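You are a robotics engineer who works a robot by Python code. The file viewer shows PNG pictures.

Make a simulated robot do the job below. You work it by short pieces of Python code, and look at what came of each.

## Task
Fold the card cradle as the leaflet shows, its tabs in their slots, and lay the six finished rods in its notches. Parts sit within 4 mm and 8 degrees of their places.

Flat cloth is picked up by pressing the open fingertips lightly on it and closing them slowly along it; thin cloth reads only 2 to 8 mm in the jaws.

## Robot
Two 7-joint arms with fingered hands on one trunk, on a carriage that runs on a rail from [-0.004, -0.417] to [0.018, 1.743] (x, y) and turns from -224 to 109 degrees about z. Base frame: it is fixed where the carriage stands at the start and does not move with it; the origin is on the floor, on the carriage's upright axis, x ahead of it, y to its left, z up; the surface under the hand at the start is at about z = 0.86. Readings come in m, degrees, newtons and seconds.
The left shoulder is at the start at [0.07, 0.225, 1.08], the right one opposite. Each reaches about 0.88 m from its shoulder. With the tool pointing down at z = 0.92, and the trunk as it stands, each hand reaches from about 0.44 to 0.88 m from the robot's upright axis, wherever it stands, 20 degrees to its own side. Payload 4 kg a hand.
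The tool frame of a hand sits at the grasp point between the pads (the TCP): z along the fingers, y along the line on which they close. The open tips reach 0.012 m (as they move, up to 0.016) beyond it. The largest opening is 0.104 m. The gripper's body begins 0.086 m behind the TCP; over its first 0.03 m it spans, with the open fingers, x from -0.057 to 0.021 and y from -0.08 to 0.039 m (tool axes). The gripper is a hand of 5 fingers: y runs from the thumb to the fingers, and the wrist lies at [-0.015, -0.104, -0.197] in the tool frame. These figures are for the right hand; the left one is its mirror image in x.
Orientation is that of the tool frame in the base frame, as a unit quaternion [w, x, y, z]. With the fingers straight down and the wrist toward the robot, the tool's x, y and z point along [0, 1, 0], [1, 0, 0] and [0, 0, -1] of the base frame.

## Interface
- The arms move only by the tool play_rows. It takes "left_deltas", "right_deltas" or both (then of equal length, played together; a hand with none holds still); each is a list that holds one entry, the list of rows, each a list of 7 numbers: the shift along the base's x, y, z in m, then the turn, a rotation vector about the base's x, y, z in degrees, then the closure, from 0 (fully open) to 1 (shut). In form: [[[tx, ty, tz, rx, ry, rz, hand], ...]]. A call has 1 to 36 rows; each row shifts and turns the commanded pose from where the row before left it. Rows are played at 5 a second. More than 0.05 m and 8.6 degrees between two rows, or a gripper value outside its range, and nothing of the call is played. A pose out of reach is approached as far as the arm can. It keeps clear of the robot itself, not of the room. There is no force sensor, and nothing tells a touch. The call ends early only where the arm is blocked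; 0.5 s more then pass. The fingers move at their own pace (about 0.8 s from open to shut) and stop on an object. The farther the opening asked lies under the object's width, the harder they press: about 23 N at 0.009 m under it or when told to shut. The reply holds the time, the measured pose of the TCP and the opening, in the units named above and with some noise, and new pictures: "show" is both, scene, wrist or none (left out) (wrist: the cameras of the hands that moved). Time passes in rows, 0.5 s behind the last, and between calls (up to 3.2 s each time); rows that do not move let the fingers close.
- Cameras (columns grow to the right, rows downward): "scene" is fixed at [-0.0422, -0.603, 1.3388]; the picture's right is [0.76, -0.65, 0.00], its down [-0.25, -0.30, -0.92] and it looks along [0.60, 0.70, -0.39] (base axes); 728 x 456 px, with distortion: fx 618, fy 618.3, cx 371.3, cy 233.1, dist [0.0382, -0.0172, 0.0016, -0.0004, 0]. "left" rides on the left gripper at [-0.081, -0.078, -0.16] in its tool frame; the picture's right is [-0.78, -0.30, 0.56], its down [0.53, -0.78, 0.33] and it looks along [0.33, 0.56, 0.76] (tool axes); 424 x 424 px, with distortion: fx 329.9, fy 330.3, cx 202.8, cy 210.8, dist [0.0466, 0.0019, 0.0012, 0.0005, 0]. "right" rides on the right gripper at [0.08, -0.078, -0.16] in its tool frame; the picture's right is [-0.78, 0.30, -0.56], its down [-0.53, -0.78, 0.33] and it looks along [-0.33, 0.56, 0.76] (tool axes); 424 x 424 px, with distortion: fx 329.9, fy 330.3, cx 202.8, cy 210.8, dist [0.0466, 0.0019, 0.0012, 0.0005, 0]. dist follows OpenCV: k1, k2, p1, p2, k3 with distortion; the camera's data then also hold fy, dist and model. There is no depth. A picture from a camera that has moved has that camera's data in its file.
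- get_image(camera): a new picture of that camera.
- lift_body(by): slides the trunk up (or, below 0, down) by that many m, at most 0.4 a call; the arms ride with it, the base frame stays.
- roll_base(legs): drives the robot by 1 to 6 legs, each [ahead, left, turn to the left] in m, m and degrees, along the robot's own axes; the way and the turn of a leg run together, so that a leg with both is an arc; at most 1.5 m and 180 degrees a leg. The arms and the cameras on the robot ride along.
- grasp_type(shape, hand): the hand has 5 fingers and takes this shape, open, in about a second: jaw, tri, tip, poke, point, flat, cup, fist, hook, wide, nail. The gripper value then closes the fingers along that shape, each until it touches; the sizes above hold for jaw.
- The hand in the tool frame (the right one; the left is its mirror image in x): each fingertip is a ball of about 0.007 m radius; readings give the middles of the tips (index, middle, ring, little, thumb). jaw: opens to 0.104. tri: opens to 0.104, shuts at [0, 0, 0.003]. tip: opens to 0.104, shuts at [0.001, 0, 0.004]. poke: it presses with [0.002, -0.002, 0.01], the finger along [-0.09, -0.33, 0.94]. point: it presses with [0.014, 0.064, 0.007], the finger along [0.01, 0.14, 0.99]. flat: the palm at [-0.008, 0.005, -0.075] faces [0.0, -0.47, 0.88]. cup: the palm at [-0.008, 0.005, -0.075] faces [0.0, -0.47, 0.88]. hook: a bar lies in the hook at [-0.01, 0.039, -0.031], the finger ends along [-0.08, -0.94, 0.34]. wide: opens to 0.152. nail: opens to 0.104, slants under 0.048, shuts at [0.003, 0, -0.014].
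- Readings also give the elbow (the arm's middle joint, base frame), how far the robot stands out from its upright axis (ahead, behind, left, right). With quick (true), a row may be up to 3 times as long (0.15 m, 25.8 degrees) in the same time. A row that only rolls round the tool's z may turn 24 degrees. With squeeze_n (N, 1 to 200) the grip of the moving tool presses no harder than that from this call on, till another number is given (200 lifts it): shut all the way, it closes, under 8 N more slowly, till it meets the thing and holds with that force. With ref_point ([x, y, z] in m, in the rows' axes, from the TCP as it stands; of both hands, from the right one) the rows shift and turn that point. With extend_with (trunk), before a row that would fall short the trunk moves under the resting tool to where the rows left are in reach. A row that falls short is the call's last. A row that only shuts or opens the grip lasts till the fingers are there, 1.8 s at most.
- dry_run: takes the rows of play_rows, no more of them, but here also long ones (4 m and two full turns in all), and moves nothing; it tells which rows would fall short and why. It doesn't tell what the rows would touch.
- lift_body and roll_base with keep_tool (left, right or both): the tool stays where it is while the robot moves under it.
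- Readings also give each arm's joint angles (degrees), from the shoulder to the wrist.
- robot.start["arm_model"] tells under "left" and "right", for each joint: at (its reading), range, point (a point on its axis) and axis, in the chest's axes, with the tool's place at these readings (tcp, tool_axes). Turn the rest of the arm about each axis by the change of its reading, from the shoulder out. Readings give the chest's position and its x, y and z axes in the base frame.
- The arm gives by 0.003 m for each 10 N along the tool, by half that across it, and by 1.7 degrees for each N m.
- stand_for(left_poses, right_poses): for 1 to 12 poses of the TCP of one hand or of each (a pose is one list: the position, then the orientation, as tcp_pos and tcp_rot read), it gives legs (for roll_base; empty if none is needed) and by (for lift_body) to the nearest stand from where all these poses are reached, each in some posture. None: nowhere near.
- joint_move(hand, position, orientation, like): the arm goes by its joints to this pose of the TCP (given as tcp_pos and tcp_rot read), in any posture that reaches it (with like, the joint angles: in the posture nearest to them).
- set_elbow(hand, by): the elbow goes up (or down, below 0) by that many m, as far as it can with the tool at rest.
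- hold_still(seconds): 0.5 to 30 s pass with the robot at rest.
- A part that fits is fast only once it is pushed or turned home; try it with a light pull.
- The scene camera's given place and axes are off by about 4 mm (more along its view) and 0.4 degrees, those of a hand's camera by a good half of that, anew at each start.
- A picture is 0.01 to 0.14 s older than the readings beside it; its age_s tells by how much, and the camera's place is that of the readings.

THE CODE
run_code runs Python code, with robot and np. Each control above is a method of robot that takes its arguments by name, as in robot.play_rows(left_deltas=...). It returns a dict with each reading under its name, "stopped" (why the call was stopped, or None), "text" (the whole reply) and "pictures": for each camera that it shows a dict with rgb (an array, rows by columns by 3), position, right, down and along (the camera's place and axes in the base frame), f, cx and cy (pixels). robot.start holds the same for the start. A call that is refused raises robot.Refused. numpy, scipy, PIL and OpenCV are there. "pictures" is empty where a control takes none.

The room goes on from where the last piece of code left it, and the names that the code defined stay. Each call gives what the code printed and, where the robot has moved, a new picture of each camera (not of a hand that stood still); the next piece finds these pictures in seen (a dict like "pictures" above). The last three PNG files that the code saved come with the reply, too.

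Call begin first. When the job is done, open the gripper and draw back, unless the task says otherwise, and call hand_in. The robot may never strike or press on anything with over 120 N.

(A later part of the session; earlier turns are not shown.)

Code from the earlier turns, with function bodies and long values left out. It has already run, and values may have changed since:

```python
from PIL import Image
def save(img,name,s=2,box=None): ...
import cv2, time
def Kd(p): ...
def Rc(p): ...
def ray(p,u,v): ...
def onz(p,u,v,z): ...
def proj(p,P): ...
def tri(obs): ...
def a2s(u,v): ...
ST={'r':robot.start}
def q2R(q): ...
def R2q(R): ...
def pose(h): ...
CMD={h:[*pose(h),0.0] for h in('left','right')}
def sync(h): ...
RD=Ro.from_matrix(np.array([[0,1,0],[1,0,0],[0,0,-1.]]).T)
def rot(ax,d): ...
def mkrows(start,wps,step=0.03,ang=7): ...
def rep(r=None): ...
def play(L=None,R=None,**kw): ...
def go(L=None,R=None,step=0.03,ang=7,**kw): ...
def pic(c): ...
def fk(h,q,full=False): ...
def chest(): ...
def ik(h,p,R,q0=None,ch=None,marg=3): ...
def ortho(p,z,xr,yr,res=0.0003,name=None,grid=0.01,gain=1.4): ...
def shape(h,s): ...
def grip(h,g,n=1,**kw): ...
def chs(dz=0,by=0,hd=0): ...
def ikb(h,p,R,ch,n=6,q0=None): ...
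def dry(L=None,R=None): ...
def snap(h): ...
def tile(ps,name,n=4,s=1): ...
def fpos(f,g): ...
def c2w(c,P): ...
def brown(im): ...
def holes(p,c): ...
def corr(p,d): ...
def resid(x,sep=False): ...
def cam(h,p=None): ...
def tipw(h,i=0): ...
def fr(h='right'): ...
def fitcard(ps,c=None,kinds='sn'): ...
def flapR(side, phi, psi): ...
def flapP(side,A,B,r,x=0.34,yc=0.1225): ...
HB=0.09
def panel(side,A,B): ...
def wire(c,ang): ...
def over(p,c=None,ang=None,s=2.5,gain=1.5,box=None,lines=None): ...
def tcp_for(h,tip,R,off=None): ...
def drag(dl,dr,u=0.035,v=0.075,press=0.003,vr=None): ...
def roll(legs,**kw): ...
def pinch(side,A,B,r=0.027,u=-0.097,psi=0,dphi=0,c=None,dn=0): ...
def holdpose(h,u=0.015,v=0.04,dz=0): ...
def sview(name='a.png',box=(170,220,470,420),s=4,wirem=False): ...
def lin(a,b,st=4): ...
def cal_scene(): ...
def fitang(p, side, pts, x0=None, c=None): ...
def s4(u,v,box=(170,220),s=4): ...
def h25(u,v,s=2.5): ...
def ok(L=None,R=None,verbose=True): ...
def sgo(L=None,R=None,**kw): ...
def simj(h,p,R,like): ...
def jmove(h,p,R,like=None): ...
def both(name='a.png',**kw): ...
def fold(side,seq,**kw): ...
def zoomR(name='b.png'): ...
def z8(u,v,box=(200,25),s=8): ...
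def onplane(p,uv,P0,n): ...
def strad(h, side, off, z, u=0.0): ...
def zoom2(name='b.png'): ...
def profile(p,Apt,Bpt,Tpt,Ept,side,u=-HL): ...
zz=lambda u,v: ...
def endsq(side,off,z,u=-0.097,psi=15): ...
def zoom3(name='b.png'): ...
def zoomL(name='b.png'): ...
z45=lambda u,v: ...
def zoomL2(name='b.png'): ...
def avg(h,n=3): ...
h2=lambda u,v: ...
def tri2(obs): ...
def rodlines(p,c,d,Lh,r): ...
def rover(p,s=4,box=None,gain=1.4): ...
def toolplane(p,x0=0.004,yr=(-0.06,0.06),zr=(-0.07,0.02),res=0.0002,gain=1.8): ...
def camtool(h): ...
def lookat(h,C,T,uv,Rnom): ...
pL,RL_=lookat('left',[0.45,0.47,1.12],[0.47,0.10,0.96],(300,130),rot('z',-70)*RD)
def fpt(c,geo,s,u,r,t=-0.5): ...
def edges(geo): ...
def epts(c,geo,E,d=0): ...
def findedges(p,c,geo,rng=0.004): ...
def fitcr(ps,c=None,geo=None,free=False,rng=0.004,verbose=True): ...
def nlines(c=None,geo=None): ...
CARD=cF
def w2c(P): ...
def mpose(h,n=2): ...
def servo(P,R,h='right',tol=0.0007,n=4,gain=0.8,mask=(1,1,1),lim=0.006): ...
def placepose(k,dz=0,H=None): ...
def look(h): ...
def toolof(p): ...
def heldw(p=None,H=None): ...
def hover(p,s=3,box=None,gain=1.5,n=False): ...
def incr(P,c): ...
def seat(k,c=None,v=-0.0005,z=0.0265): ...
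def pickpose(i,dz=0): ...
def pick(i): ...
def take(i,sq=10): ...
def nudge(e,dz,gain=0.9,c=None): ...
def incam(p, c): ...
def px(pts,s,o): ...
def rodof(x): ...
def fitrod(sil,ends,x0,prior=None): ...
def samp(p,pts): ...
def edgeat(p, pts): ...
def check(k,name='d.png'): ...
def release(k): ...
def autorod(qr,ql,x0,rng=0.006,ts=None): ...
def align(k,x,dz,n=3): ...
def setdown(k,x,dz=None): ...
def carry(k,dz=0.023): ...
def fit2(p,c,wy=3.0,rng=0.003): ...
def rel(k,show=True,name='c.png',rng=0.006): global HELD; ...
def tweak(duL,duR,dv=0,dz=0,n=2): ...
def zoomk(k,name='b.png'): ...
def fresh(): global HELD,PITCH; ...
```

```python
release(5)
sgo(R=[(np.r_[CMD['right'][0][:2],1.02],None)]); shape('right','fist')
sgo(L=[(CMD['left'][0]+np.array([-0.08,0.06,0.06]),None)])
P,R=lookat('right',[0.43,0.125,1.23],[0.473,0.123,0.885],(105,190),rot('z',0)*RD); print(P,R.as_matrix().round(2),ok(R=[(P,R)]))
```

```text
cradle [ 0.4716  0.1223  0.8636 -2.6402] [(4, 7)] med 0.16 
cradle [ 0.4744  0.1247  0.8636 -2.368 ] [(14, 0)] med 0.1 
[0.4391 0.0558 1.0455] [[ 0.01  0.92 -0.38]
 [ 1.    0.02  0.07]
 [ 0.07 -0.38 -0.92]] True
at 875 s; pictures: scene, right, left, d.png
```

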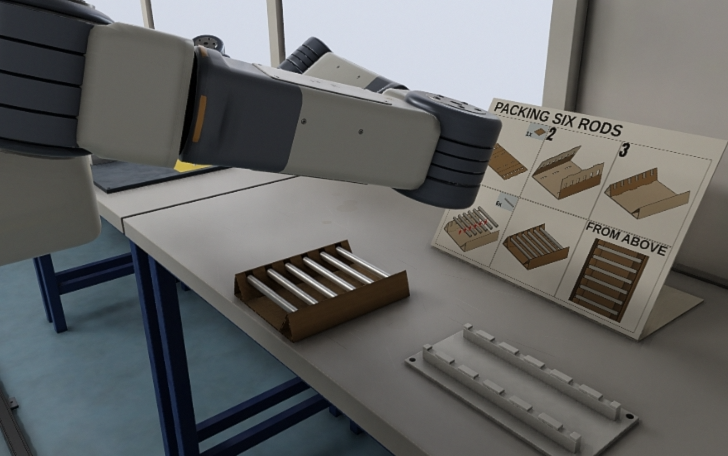

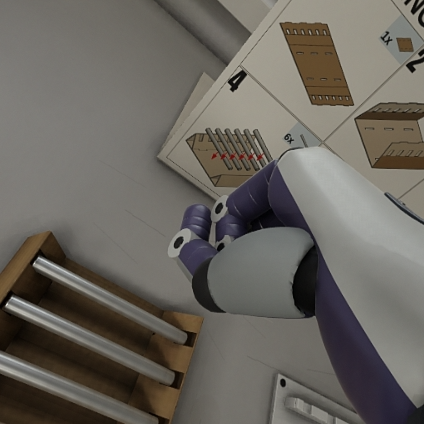

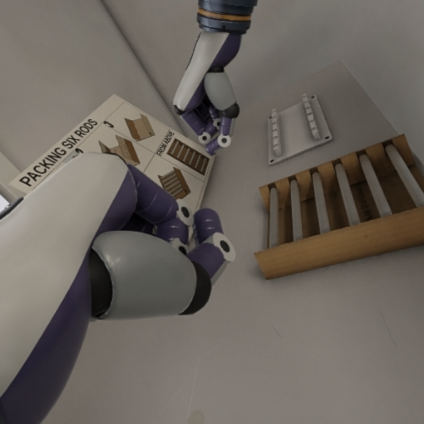

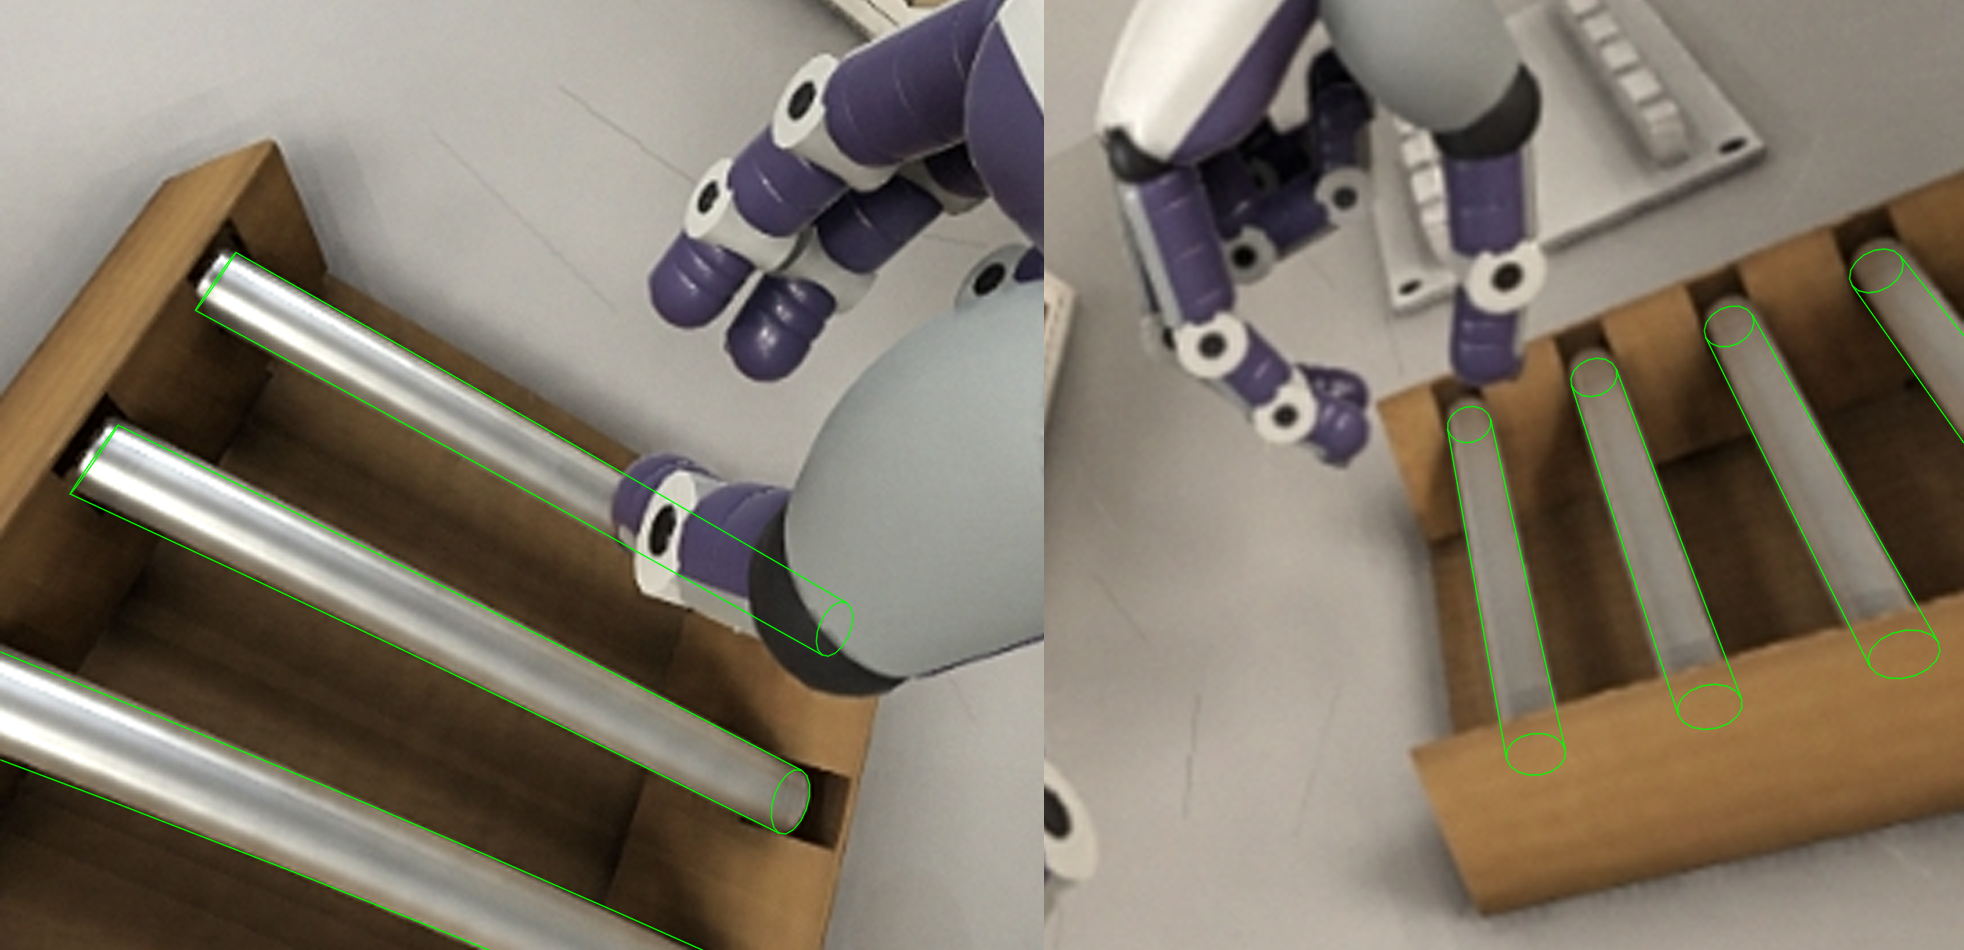

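```python
def cortho(p,c,z,ur=(-0.12,0.12),vr=(-0.1,0.1),res=0.00025,gain=1.7):
    us=np.arange(ur[1],ur[0],-res); vs=np.arange(vr[1],vr[0],-res); U,V=np.meshgrid(us,vs,indexing='ij')
    P=c2w(c,np.stack([U.ravel(),V.ravel(),np.full(U.size,z)],1)); Q=(P-np.array(p['position']))@Rc(p); x=Q[:,0]/Q[:,2]; y=Q[:,1]/Q[:,2]
    k1,k2,p1,p2,k3=p['dist']; r2=x*x+y*y; f=1+k1*r2+k2*r2**2; xd=x*f+2*p1*x*y+p2*(r2+2*x*x); yd=y*f+p1*(r2+2*y*y)+2*p2*x*y
    return np.clip(cv2.remap(p['rgb'].astype('f4'),(xd*p['f']+p['cx']).reshape(U.shape).astype('f4'),(yd*p['fy']+p['cy']).reshape(U.shape).astype('f4'),cv2.INTER_CUBIC)*gain,0,255).astype('u1')
TV=[]
for xx in(0.50,0.42):
    P,R=lookat('right',[xx-0.05,0.125,1.17],[xx,0.123,0.885],(100,215),rot('z',0)*RD)
    sgo(R=[(P,R),(None,None,None,2)]); p=avg('right',3); TV.append(p); print(incr(p['position'],CARD))
ims=[]
for p in TV:
    im=cortho(p,CARD,0.0265)
    for v in(-0.075,0,0.075): cv2.line(im,(int((0.1-v)/0.00025),0),(int((0.1-v)/0.00025),960),(0,255,0),1)
    ims.append(im)
Image.fromarray(np.hstack(ims)).save('a.png')
```

```text
[-0.022   0.0002  0.3024]
[-0.1044 -0.0045  0.3049]
at 878 s; pictures: scene, right, a.png
```

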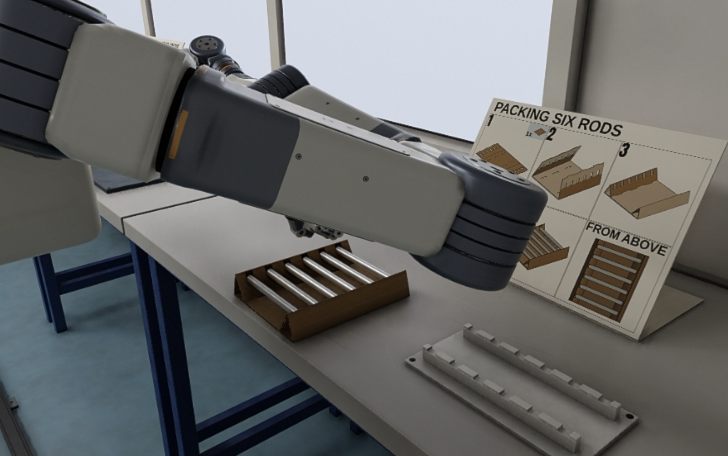

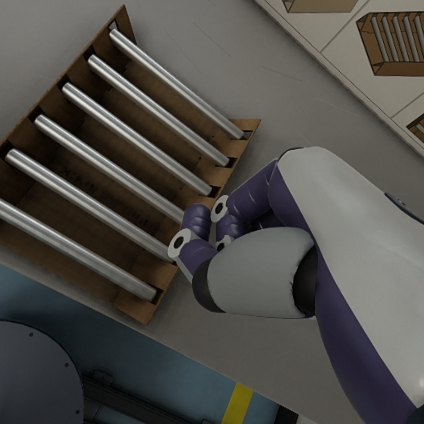

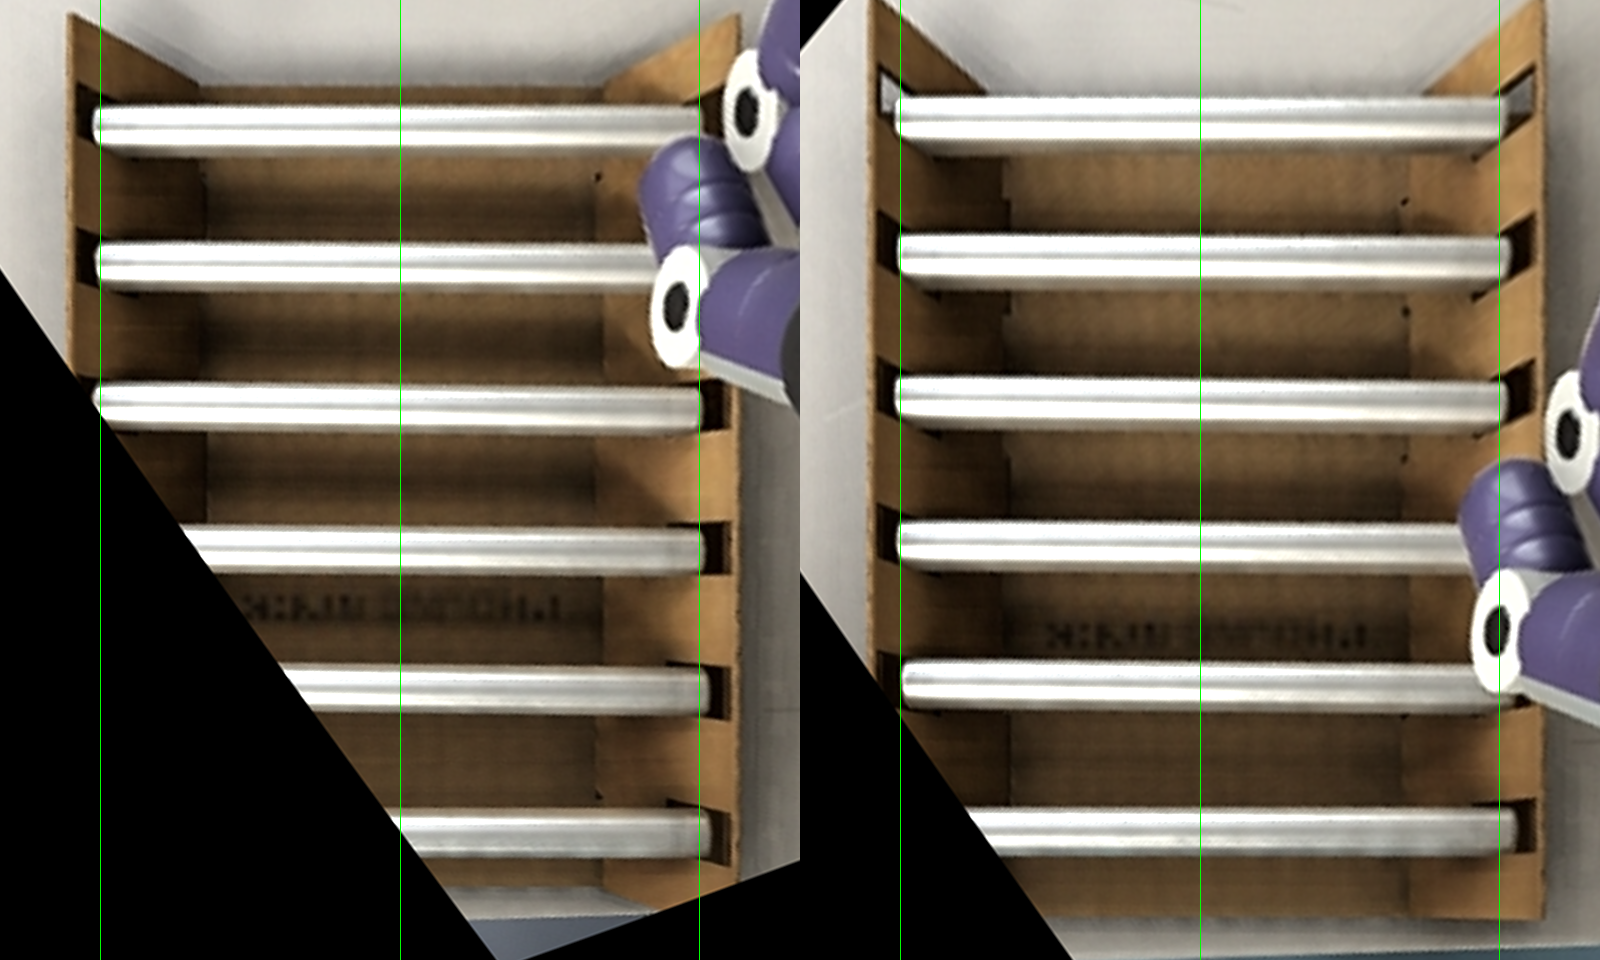

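```python
Cl=c2w(CARD,[0.125,0.26,0.17]); Tl=c2w(CARD,[0.10,-0.055,0.002]); Pl,Rl=lookat('left',Cl,Tl,(290,190),RL_)
Cr=c2w(CARD,[0.105,-0.26,0.17]); Tr=c2w(CARD,[0.10,0.055,0.002]); Pr,Rr=lookat('right',Cr,Tr,(130,150),rot('z',70)*RD)
for h,P,R in(('left',Pl,Rl),('right',Pr,Rr)):
    box=np.array([[a,b,c] for a in(-0.058,0.058) for b in(-0.052,0.041) for c in(-0.129,-0.012)])
    Wb=P+R.apply(box); print(h,P,'box min',Wb.min(0),'max',Wb.max(0),'wrist',P+R.apply([0,-0.104,-0.197]))
print(ok(L=[(Pl,Rl)]),ok(R=[(np.array([0.52,-0.08,1.05]),rot('z',40)*RD),(Pr,Rr)]))
```

```text
left [0.6485 0.2214 0.9185] box min [0.5918 0.1883 0.8857] max [0.7439 0.335  1.0611] wrist [0.6945 0.4101 1.0276]
right [ 0.6308 -0.0075  0.9043] box min [ 0.5686 -0.1132  0.8819] max [0.7139 0.028  1.0477] wrist [ 0.6473 -0.1857  1.037 ]
left hand would fall short: row 1 (row 1: the arm is stretched; short by 0.045 m and 2.0 degrees; the last pose is in reach with the trunk moved by -0.1 m; with extend_with the robot looks for a place from which the rows are in reach)
False True
at 878 s; pictures: scene
```

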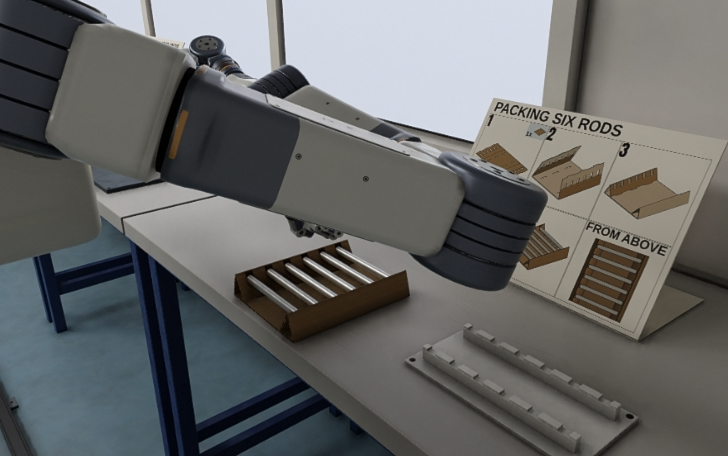

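```python
Cl=c2w(CARD,[-0.19,0.25,0.205]); Tl=c2w(CARD,[-0.10,-0.055,0.002]); Pl,Rl=lookat('left',Cl,Tl,(300,250),RL_)
Cr=c2w(CARD,[-0.19,-0.25,0.205]); Tr=c2w(CARD,[-0.10,0.055,0.002]); Pr,Rr=lookat('right',Cr,Tr,(106,250),rot('z',70)*RD)
for h,P,R in(('left',Pl,Rl),('right',Pr,Rr)):
    box=np.array([[a,b,c] for a in(-0.058,0.058) for b in(-0.052,0.041) for c in(-0.129,-0.012)])
    Wb=P+R.apply(box); print(h,P,'box min',Wb.min(0),'max',Wb.max(0),'wrist',P+R.apply([0,-0.104,-0.197]))
WL=[(np.array([0.44,0.36,1.04]),Rl),(Pl,Rl)]; WR=[(np.array([0.44,0.03,1.04]),RD),(np.array([0.44,-0.08,1.04]),rot('z',40)*RD),(Pr,Rr)]
print(ok(L=WL),ok(R=WR))
```

```text
left [0.3849 0.2324 0.9761] box min [0.318  0.1994 0.9465] max [0.4537 0.3598 1.1111] wrist [0.3697 0.4334 1.071 ]
right [0.3741 0.0253 0.9796] box min [ 0.301  -0.1018  0.9553] max [0.4374 0.0603 1.1108] wrist [ 0.3455 -0.1733  1.0764]
True True
at 878 s; pictures: scene
```

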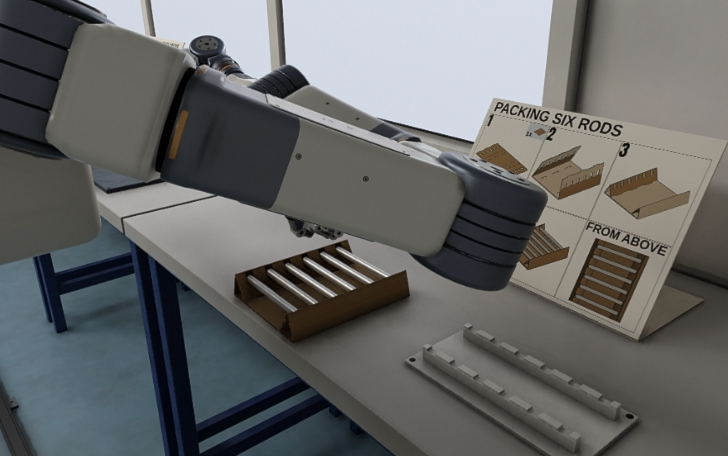

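```python
q,e=ik('right',Pr,Rr); c_,A_=chest(); print(q.round(),A_@fk('right',q,True)[2][3]+c_)
sgo(R=WR+[(None,None,None,2)]); print(ST['r']['right_elbow']); sgo(L=WL+[(None,None,None,2)])
pr=avg('right',4); pl=avg('left',4); ims=[]
for p,s in((pr,1),(pl,-1)):
    q=proj(p,[c2w(CARD,[-0.09,s*0.062,0.012])])[0]; x0=int(np.clip(q[0]-48,0,424-96)); y0=int(q[1]-48)
    ims.append(over(p,s=10,gain=2.3,box=(x0,y0,x0+96,y0+96),lines=[]))
Image.fromarray(np.hstack(ims)).save('a.png')
```

```text
[ 62.  66. -99. 122. -16.  18.  74.] [ 0.209  -0.4286  1.2029]
[0.1722, -0.4269, 1.1525]
at 884 s; pictures: scene, right, left, a.png
```

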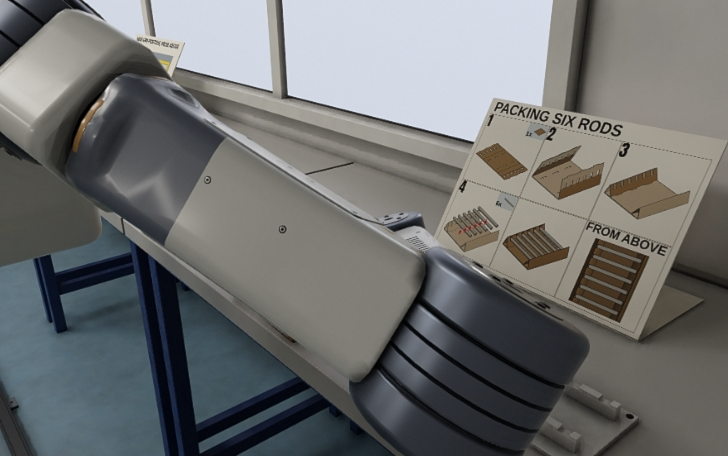

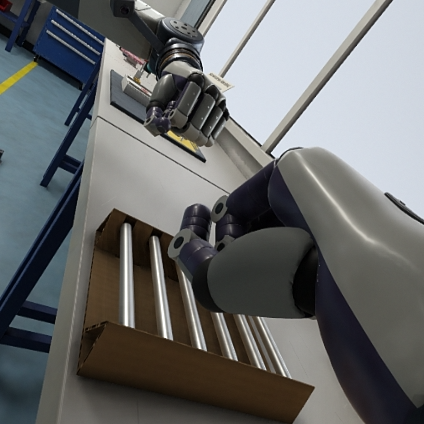

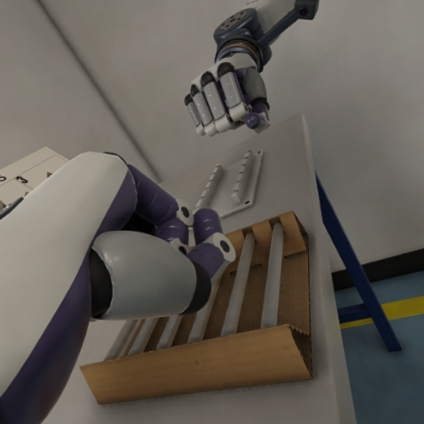

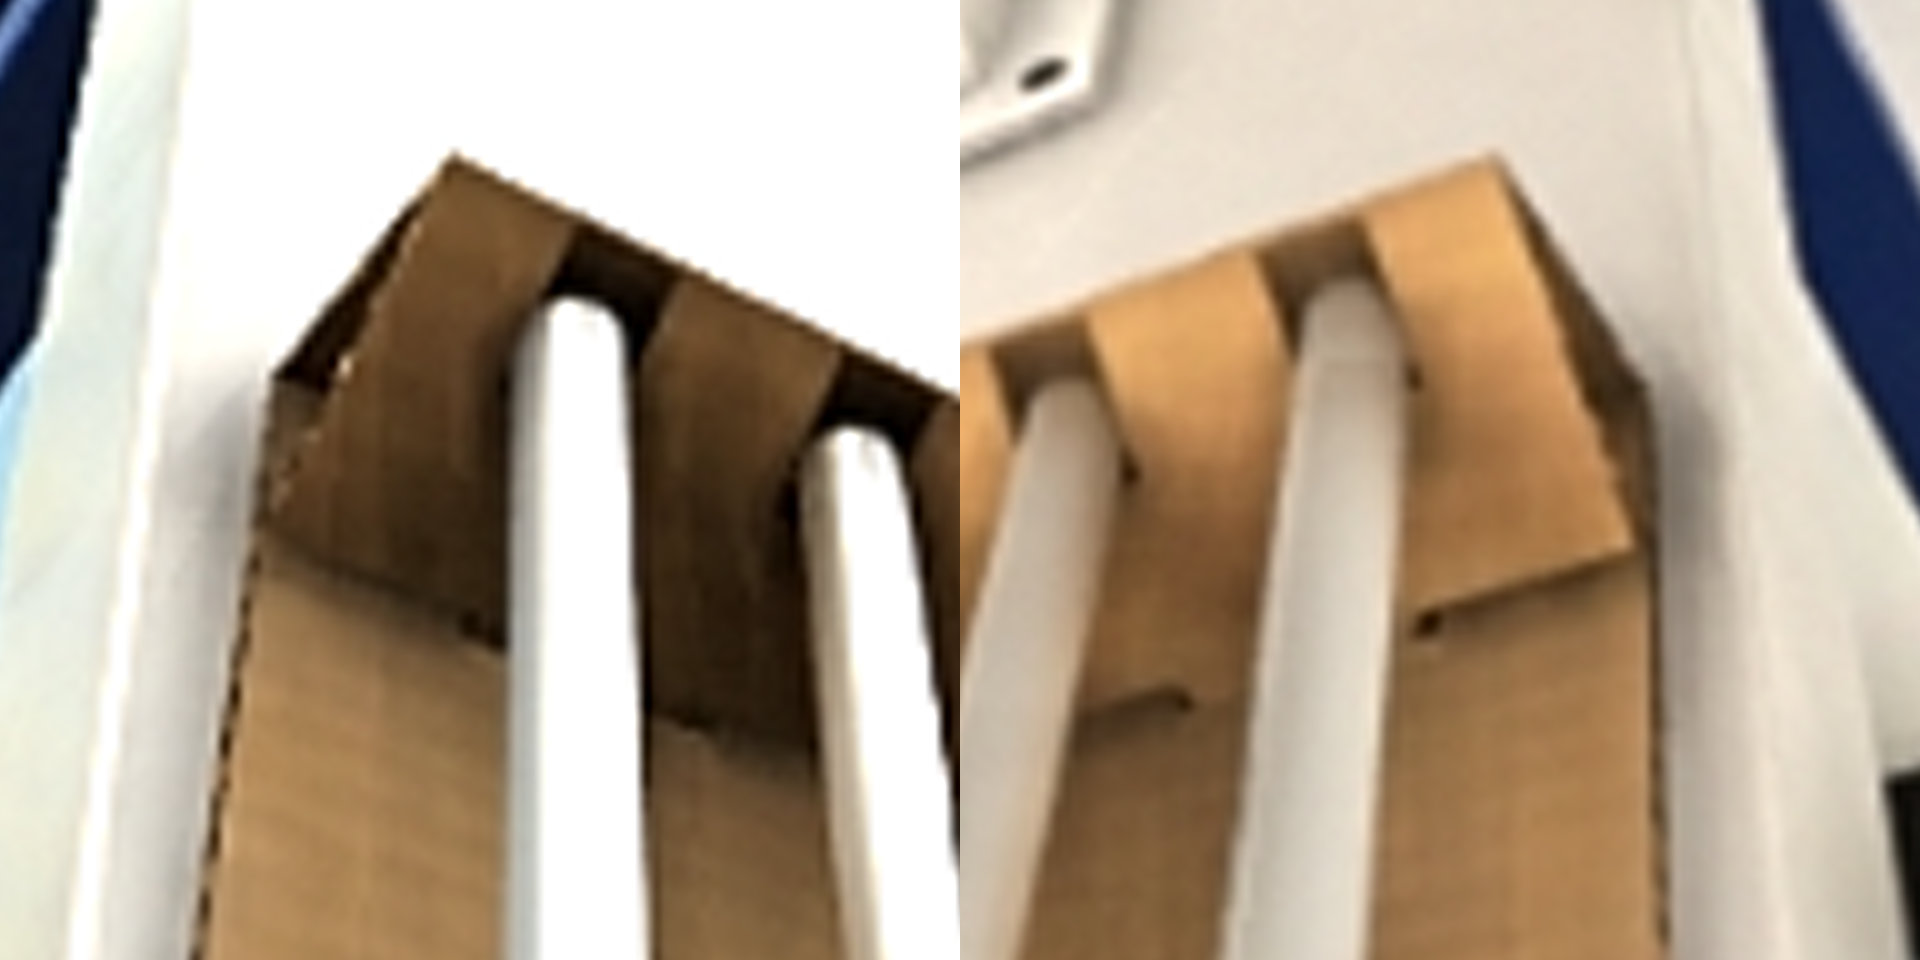

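```python
REF=dict(pl=pl,pr=pr)
RS=rot('z',CARD[3]+90)*RD
def sq(u,z=0.012,off=0.0165): return c2w(CARD,[u,-(HB-off),z])-RS.apply([0,0,0.0035])
WR=[(np.array([0.37,0.02,1.01]),RS),(sq(-0.125,0.07),RS)]
print(ok(R=WR+[(sq(-0.125),RS),(sq(-0.104),RS)]))
sgo(R=WR[:1]); shape('right','tip'); grip('right',0.58,2,squeeze_n=200)
sgo(R=[(sq(-0.125,0.07)+[0,0.002,0],RS)]); sgo(R=[(sq(-0.125,0.02)+[0,0.002,0],RS)],step=0.012); servo(sq(-0.125,0.0125),RS,tol=0.001,gain=0.7,n=3); rep(); print(ST['r']['right_fingertips'],ST['r']['right_elbow'])
def sv(name='a.png'):
    pr=avg('right',2); pl=avg('left',3)
    q=proj(pl,[c2w(CARD,[-0.10,-0.062,0.012])])[0]; x0=int(q[0]-48); y0=int(q[1]-55)
    a=over(pr,s=5,gain=1.9,box=(110,160,310,352),lines=[]); b=over(pl,s=10,gain=2.1,box=(x0,y0,x0+96,y0+96),lines=[])
    Image.fromarray(np.hstack([a,b])).save(name); return pr,pl
pr,pl=sv()
```

```text
True
servo 2 [-1.4 -0.8 -0.6] [ 0.   0.  -0.2] cmd off [-2.6  2.  -0.5]
left [0.3825 0.2297 0.9776] err mm [-2.4 -2.7  1.5] deg [ 0.4 -0.  -0.1] w 0.0001 J [1.0, 48.7, -15.7, 114.8, 113.7, -59.2, -63.6]
right [0.3434 0.0547 0.879 ] err mm [ 1.2 -2.8 -0.1] deg [ 0.  -0.  -0.2] w 0.0438 J [62.7, 45.0, -99.6, 121.8, 62.2, -40.2, -7.4]
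t 892.7 stopped None
[[0.0001, 0.0285, 0.0044], [-0.0084, -0.0037, -0.0471], [-0.0253, -0.0076, -0.0543], [-0.0355, -0.0079, -0.062], [-0.0004, -0.0307, 0.0032]] [0.2985, -0.3554, 1.1619]
at 893 s; pictures: scene, right, a.png
```

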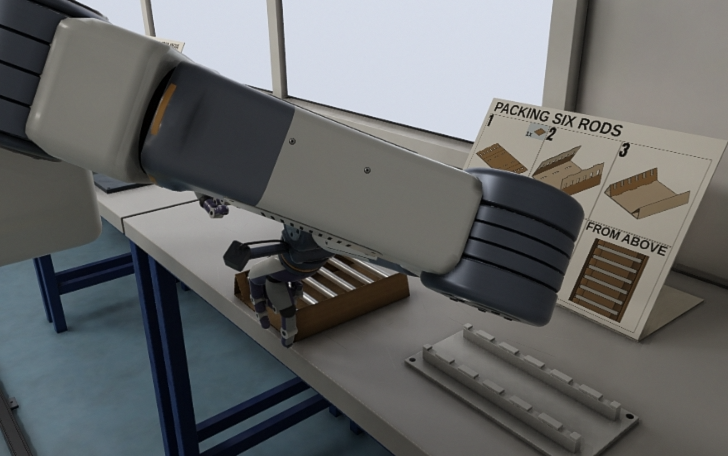

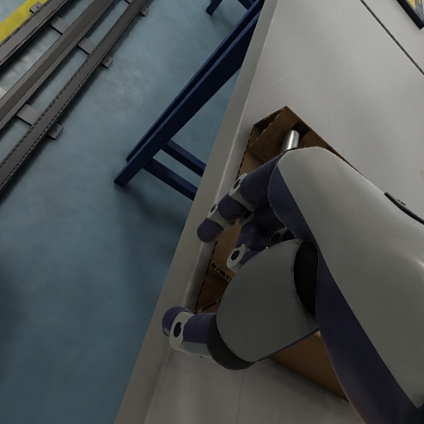

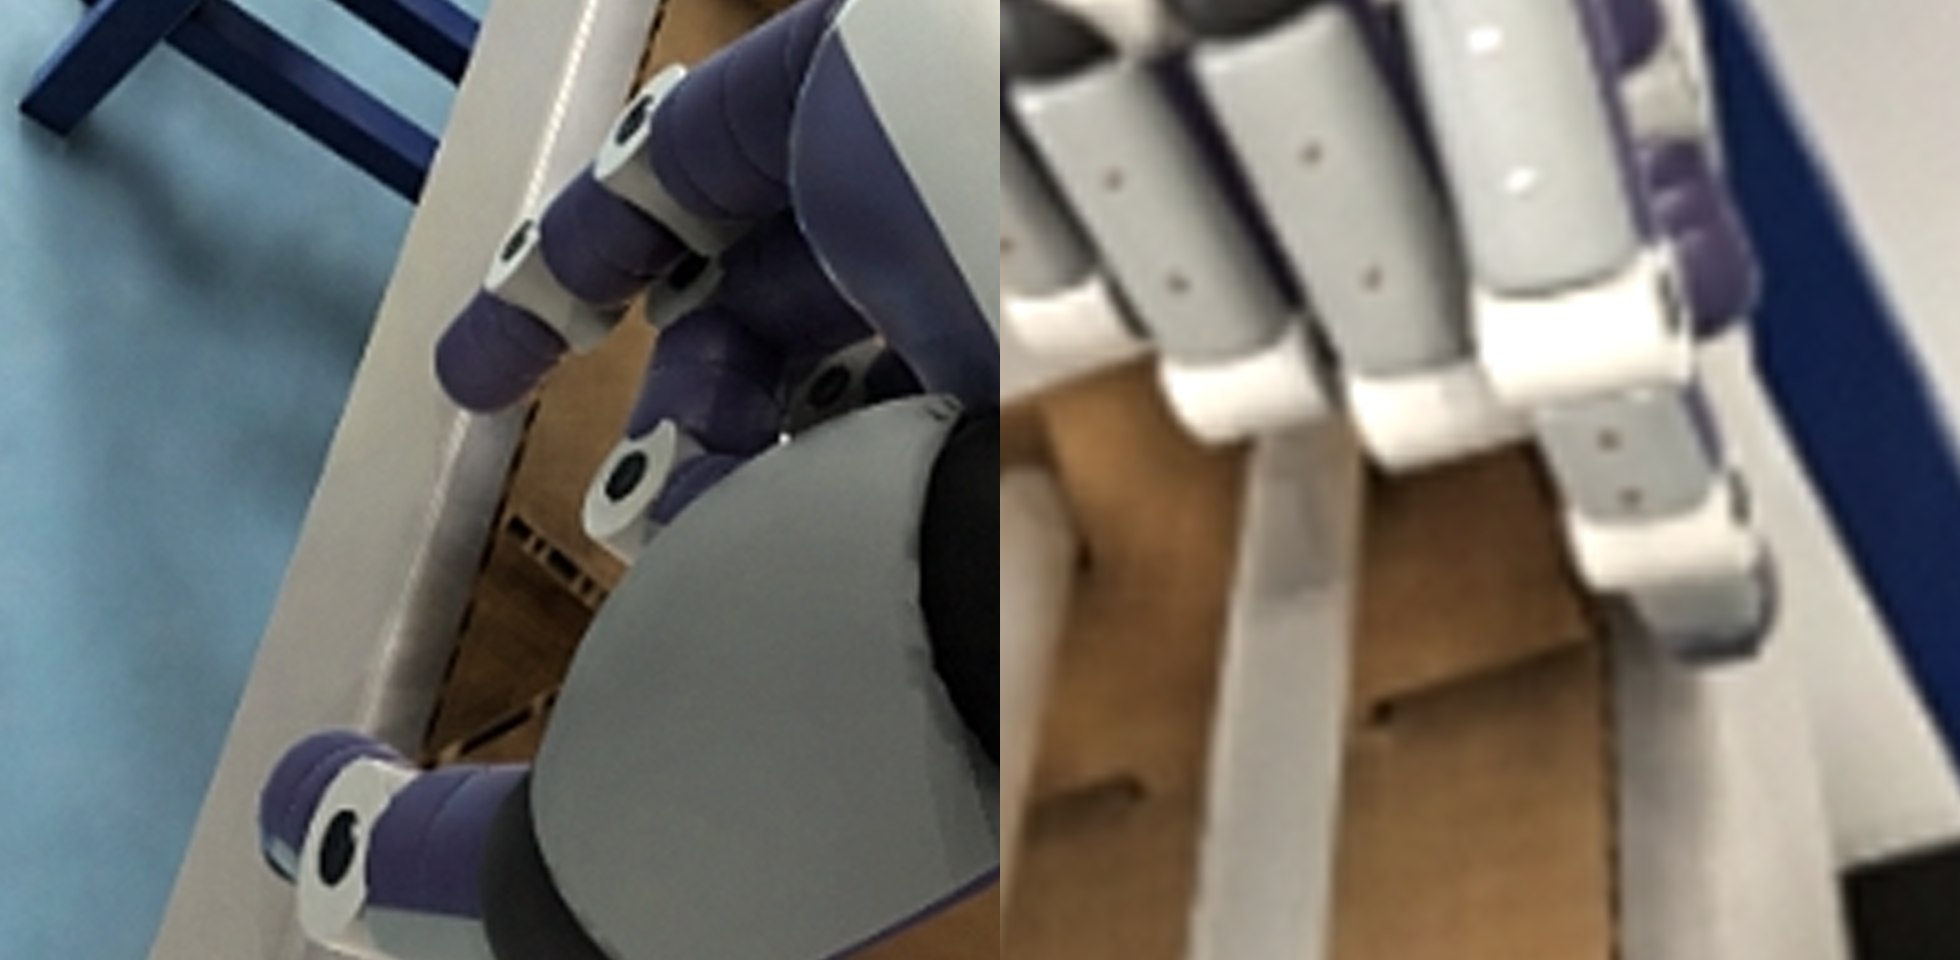

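```python
eu_=rot('z',CARD[3]).apply([1,0,0])
go(R=[(CMD['right'][0]+0.0195*eu_+np.array([0,0.0005,0]),None),(None,None,None,2)],step=0.003); rep(); print(incr(tipw('right',0),CARD)*1e3,incr(tipw('right',4),CARD)*1e3)
pr,pl=sv()
```

```text
left [0.3825 0.2297 0.9776] err mm [-2.4 -2.7  1.5] deg [ 0.4 -0.  -0.1] w 0.0001 J [1.0, 48.7, -15.7, 114.8, 113.7, -59.2, -63.6]
right [0.3629 0.0528 0.8802] err mm [ 1.2 -4.3  1.1] deg [ 0.  -0.  -0.2] w 0.0438 J [64.1, 44.3, -99.3, 118.7, 66.9, -39.5, -11.5]
t 894.7 stopped None
[-106.7998  -46.8388   12.2   ] [-106.4949 -106.0401   13.4   ]
at 895 s; pictures: scene, right, a.png
```

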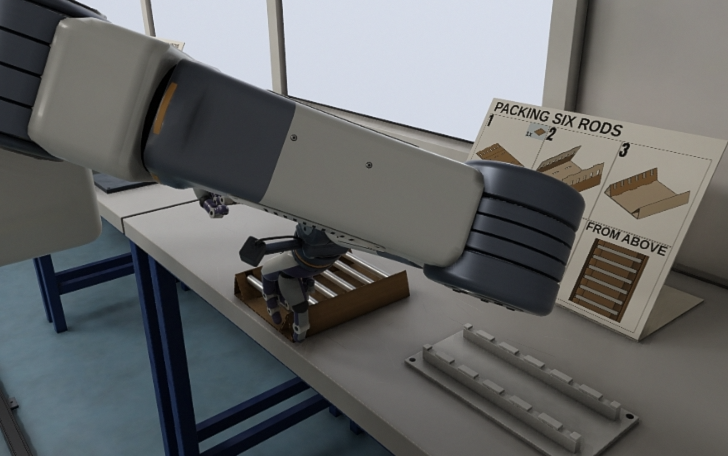

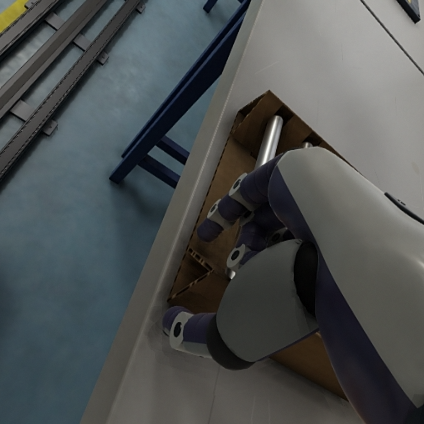

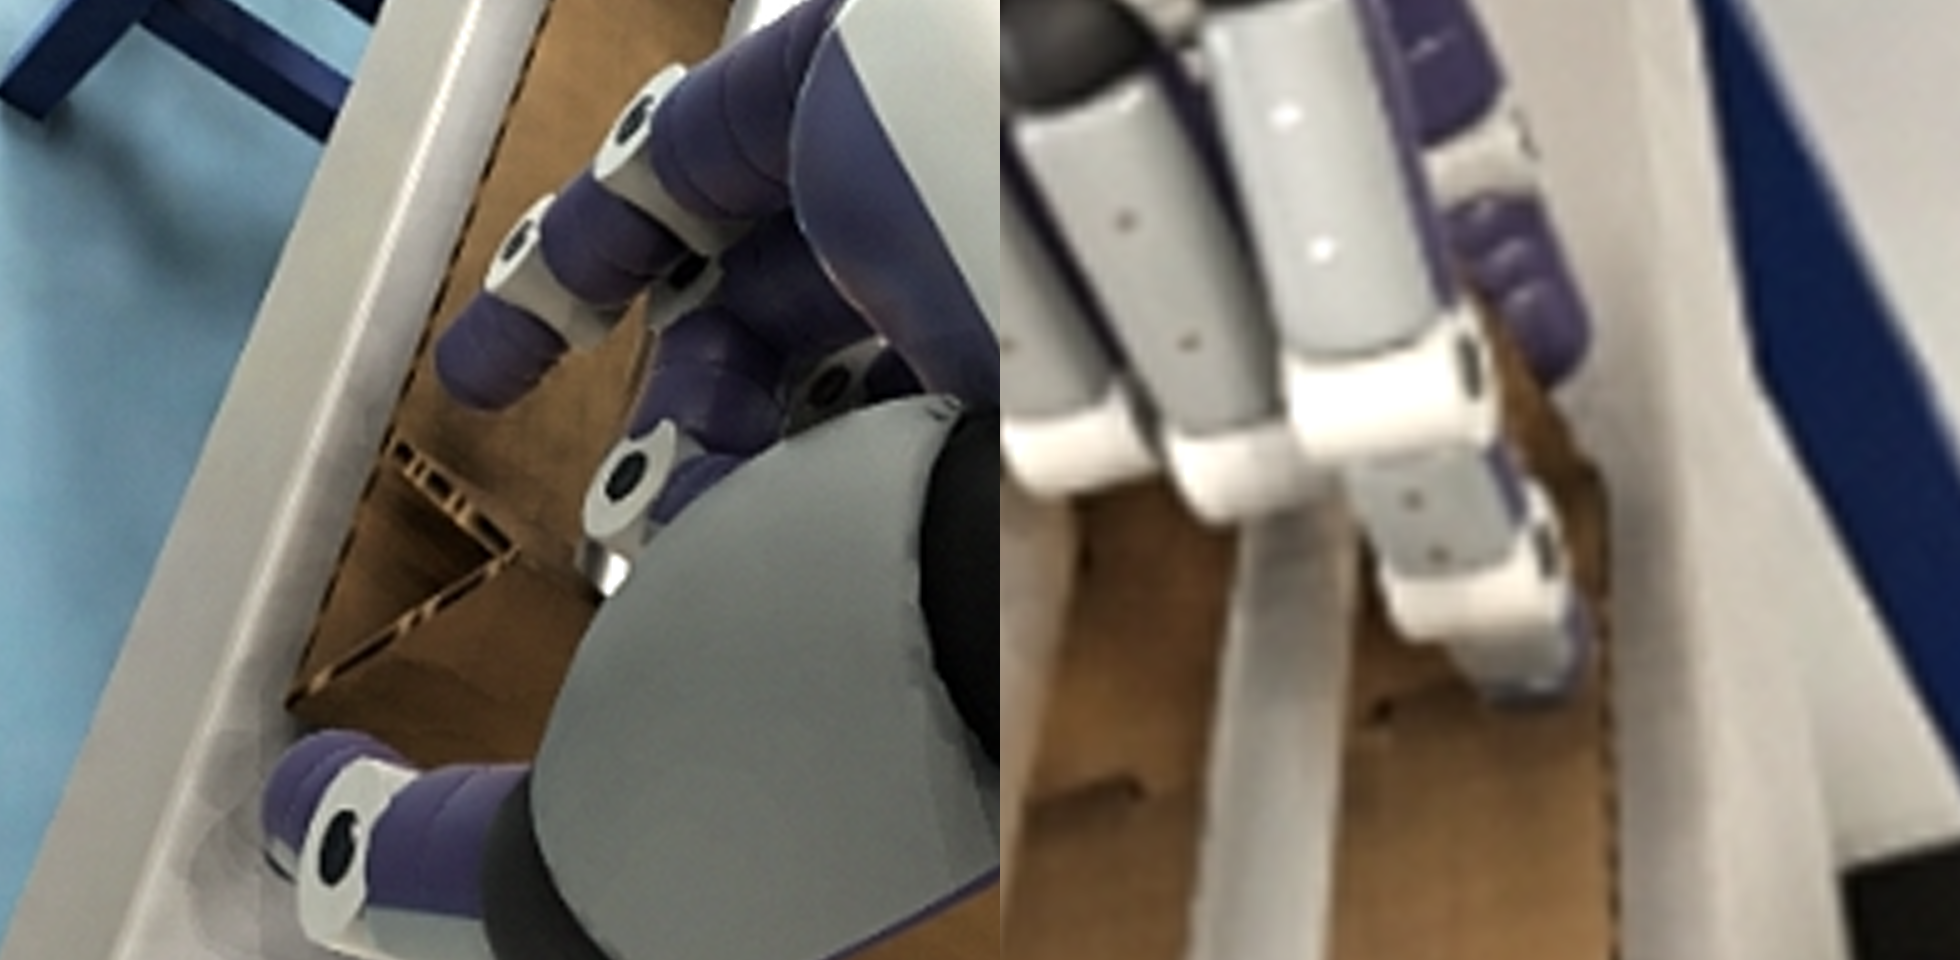

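```python
go(R=[(CMD['right'][0]+0.0015*eu_+np.array([0,0.002,-0.001]),None,None,2),(None,None,None,1)])
def foot(): 
    p=avg('right',2); return over(p,s=7,gain=2.2,box=(150,215,240,335),lines=[])
ims=[foot()]
for g in(0.69,0.74):
    go(R=[(None,None,g,4),(None,None,g,2)],squeeze_n=15); ims.append(foot()); print(g,ST['r']['right_gripper_width'],incr(tipw('right',0),CARD)*1e3,incr(tipw('right',4),CARD)*1e3)
Image.fromarray(np.hstack(ims)).save('b.png'); pr,pl=sv()
```

```text
0.69 0.0342 [-107.2896  -46.8469   12.5   ] [-107.7498  -95.4457   13.    ]
0.74 0.0285 [-107.7957  -51.745    14.    ] [-107.2309  -92.7471   13.7   ]
at 899 s; pictures: scene, right, b.png, a.png
```

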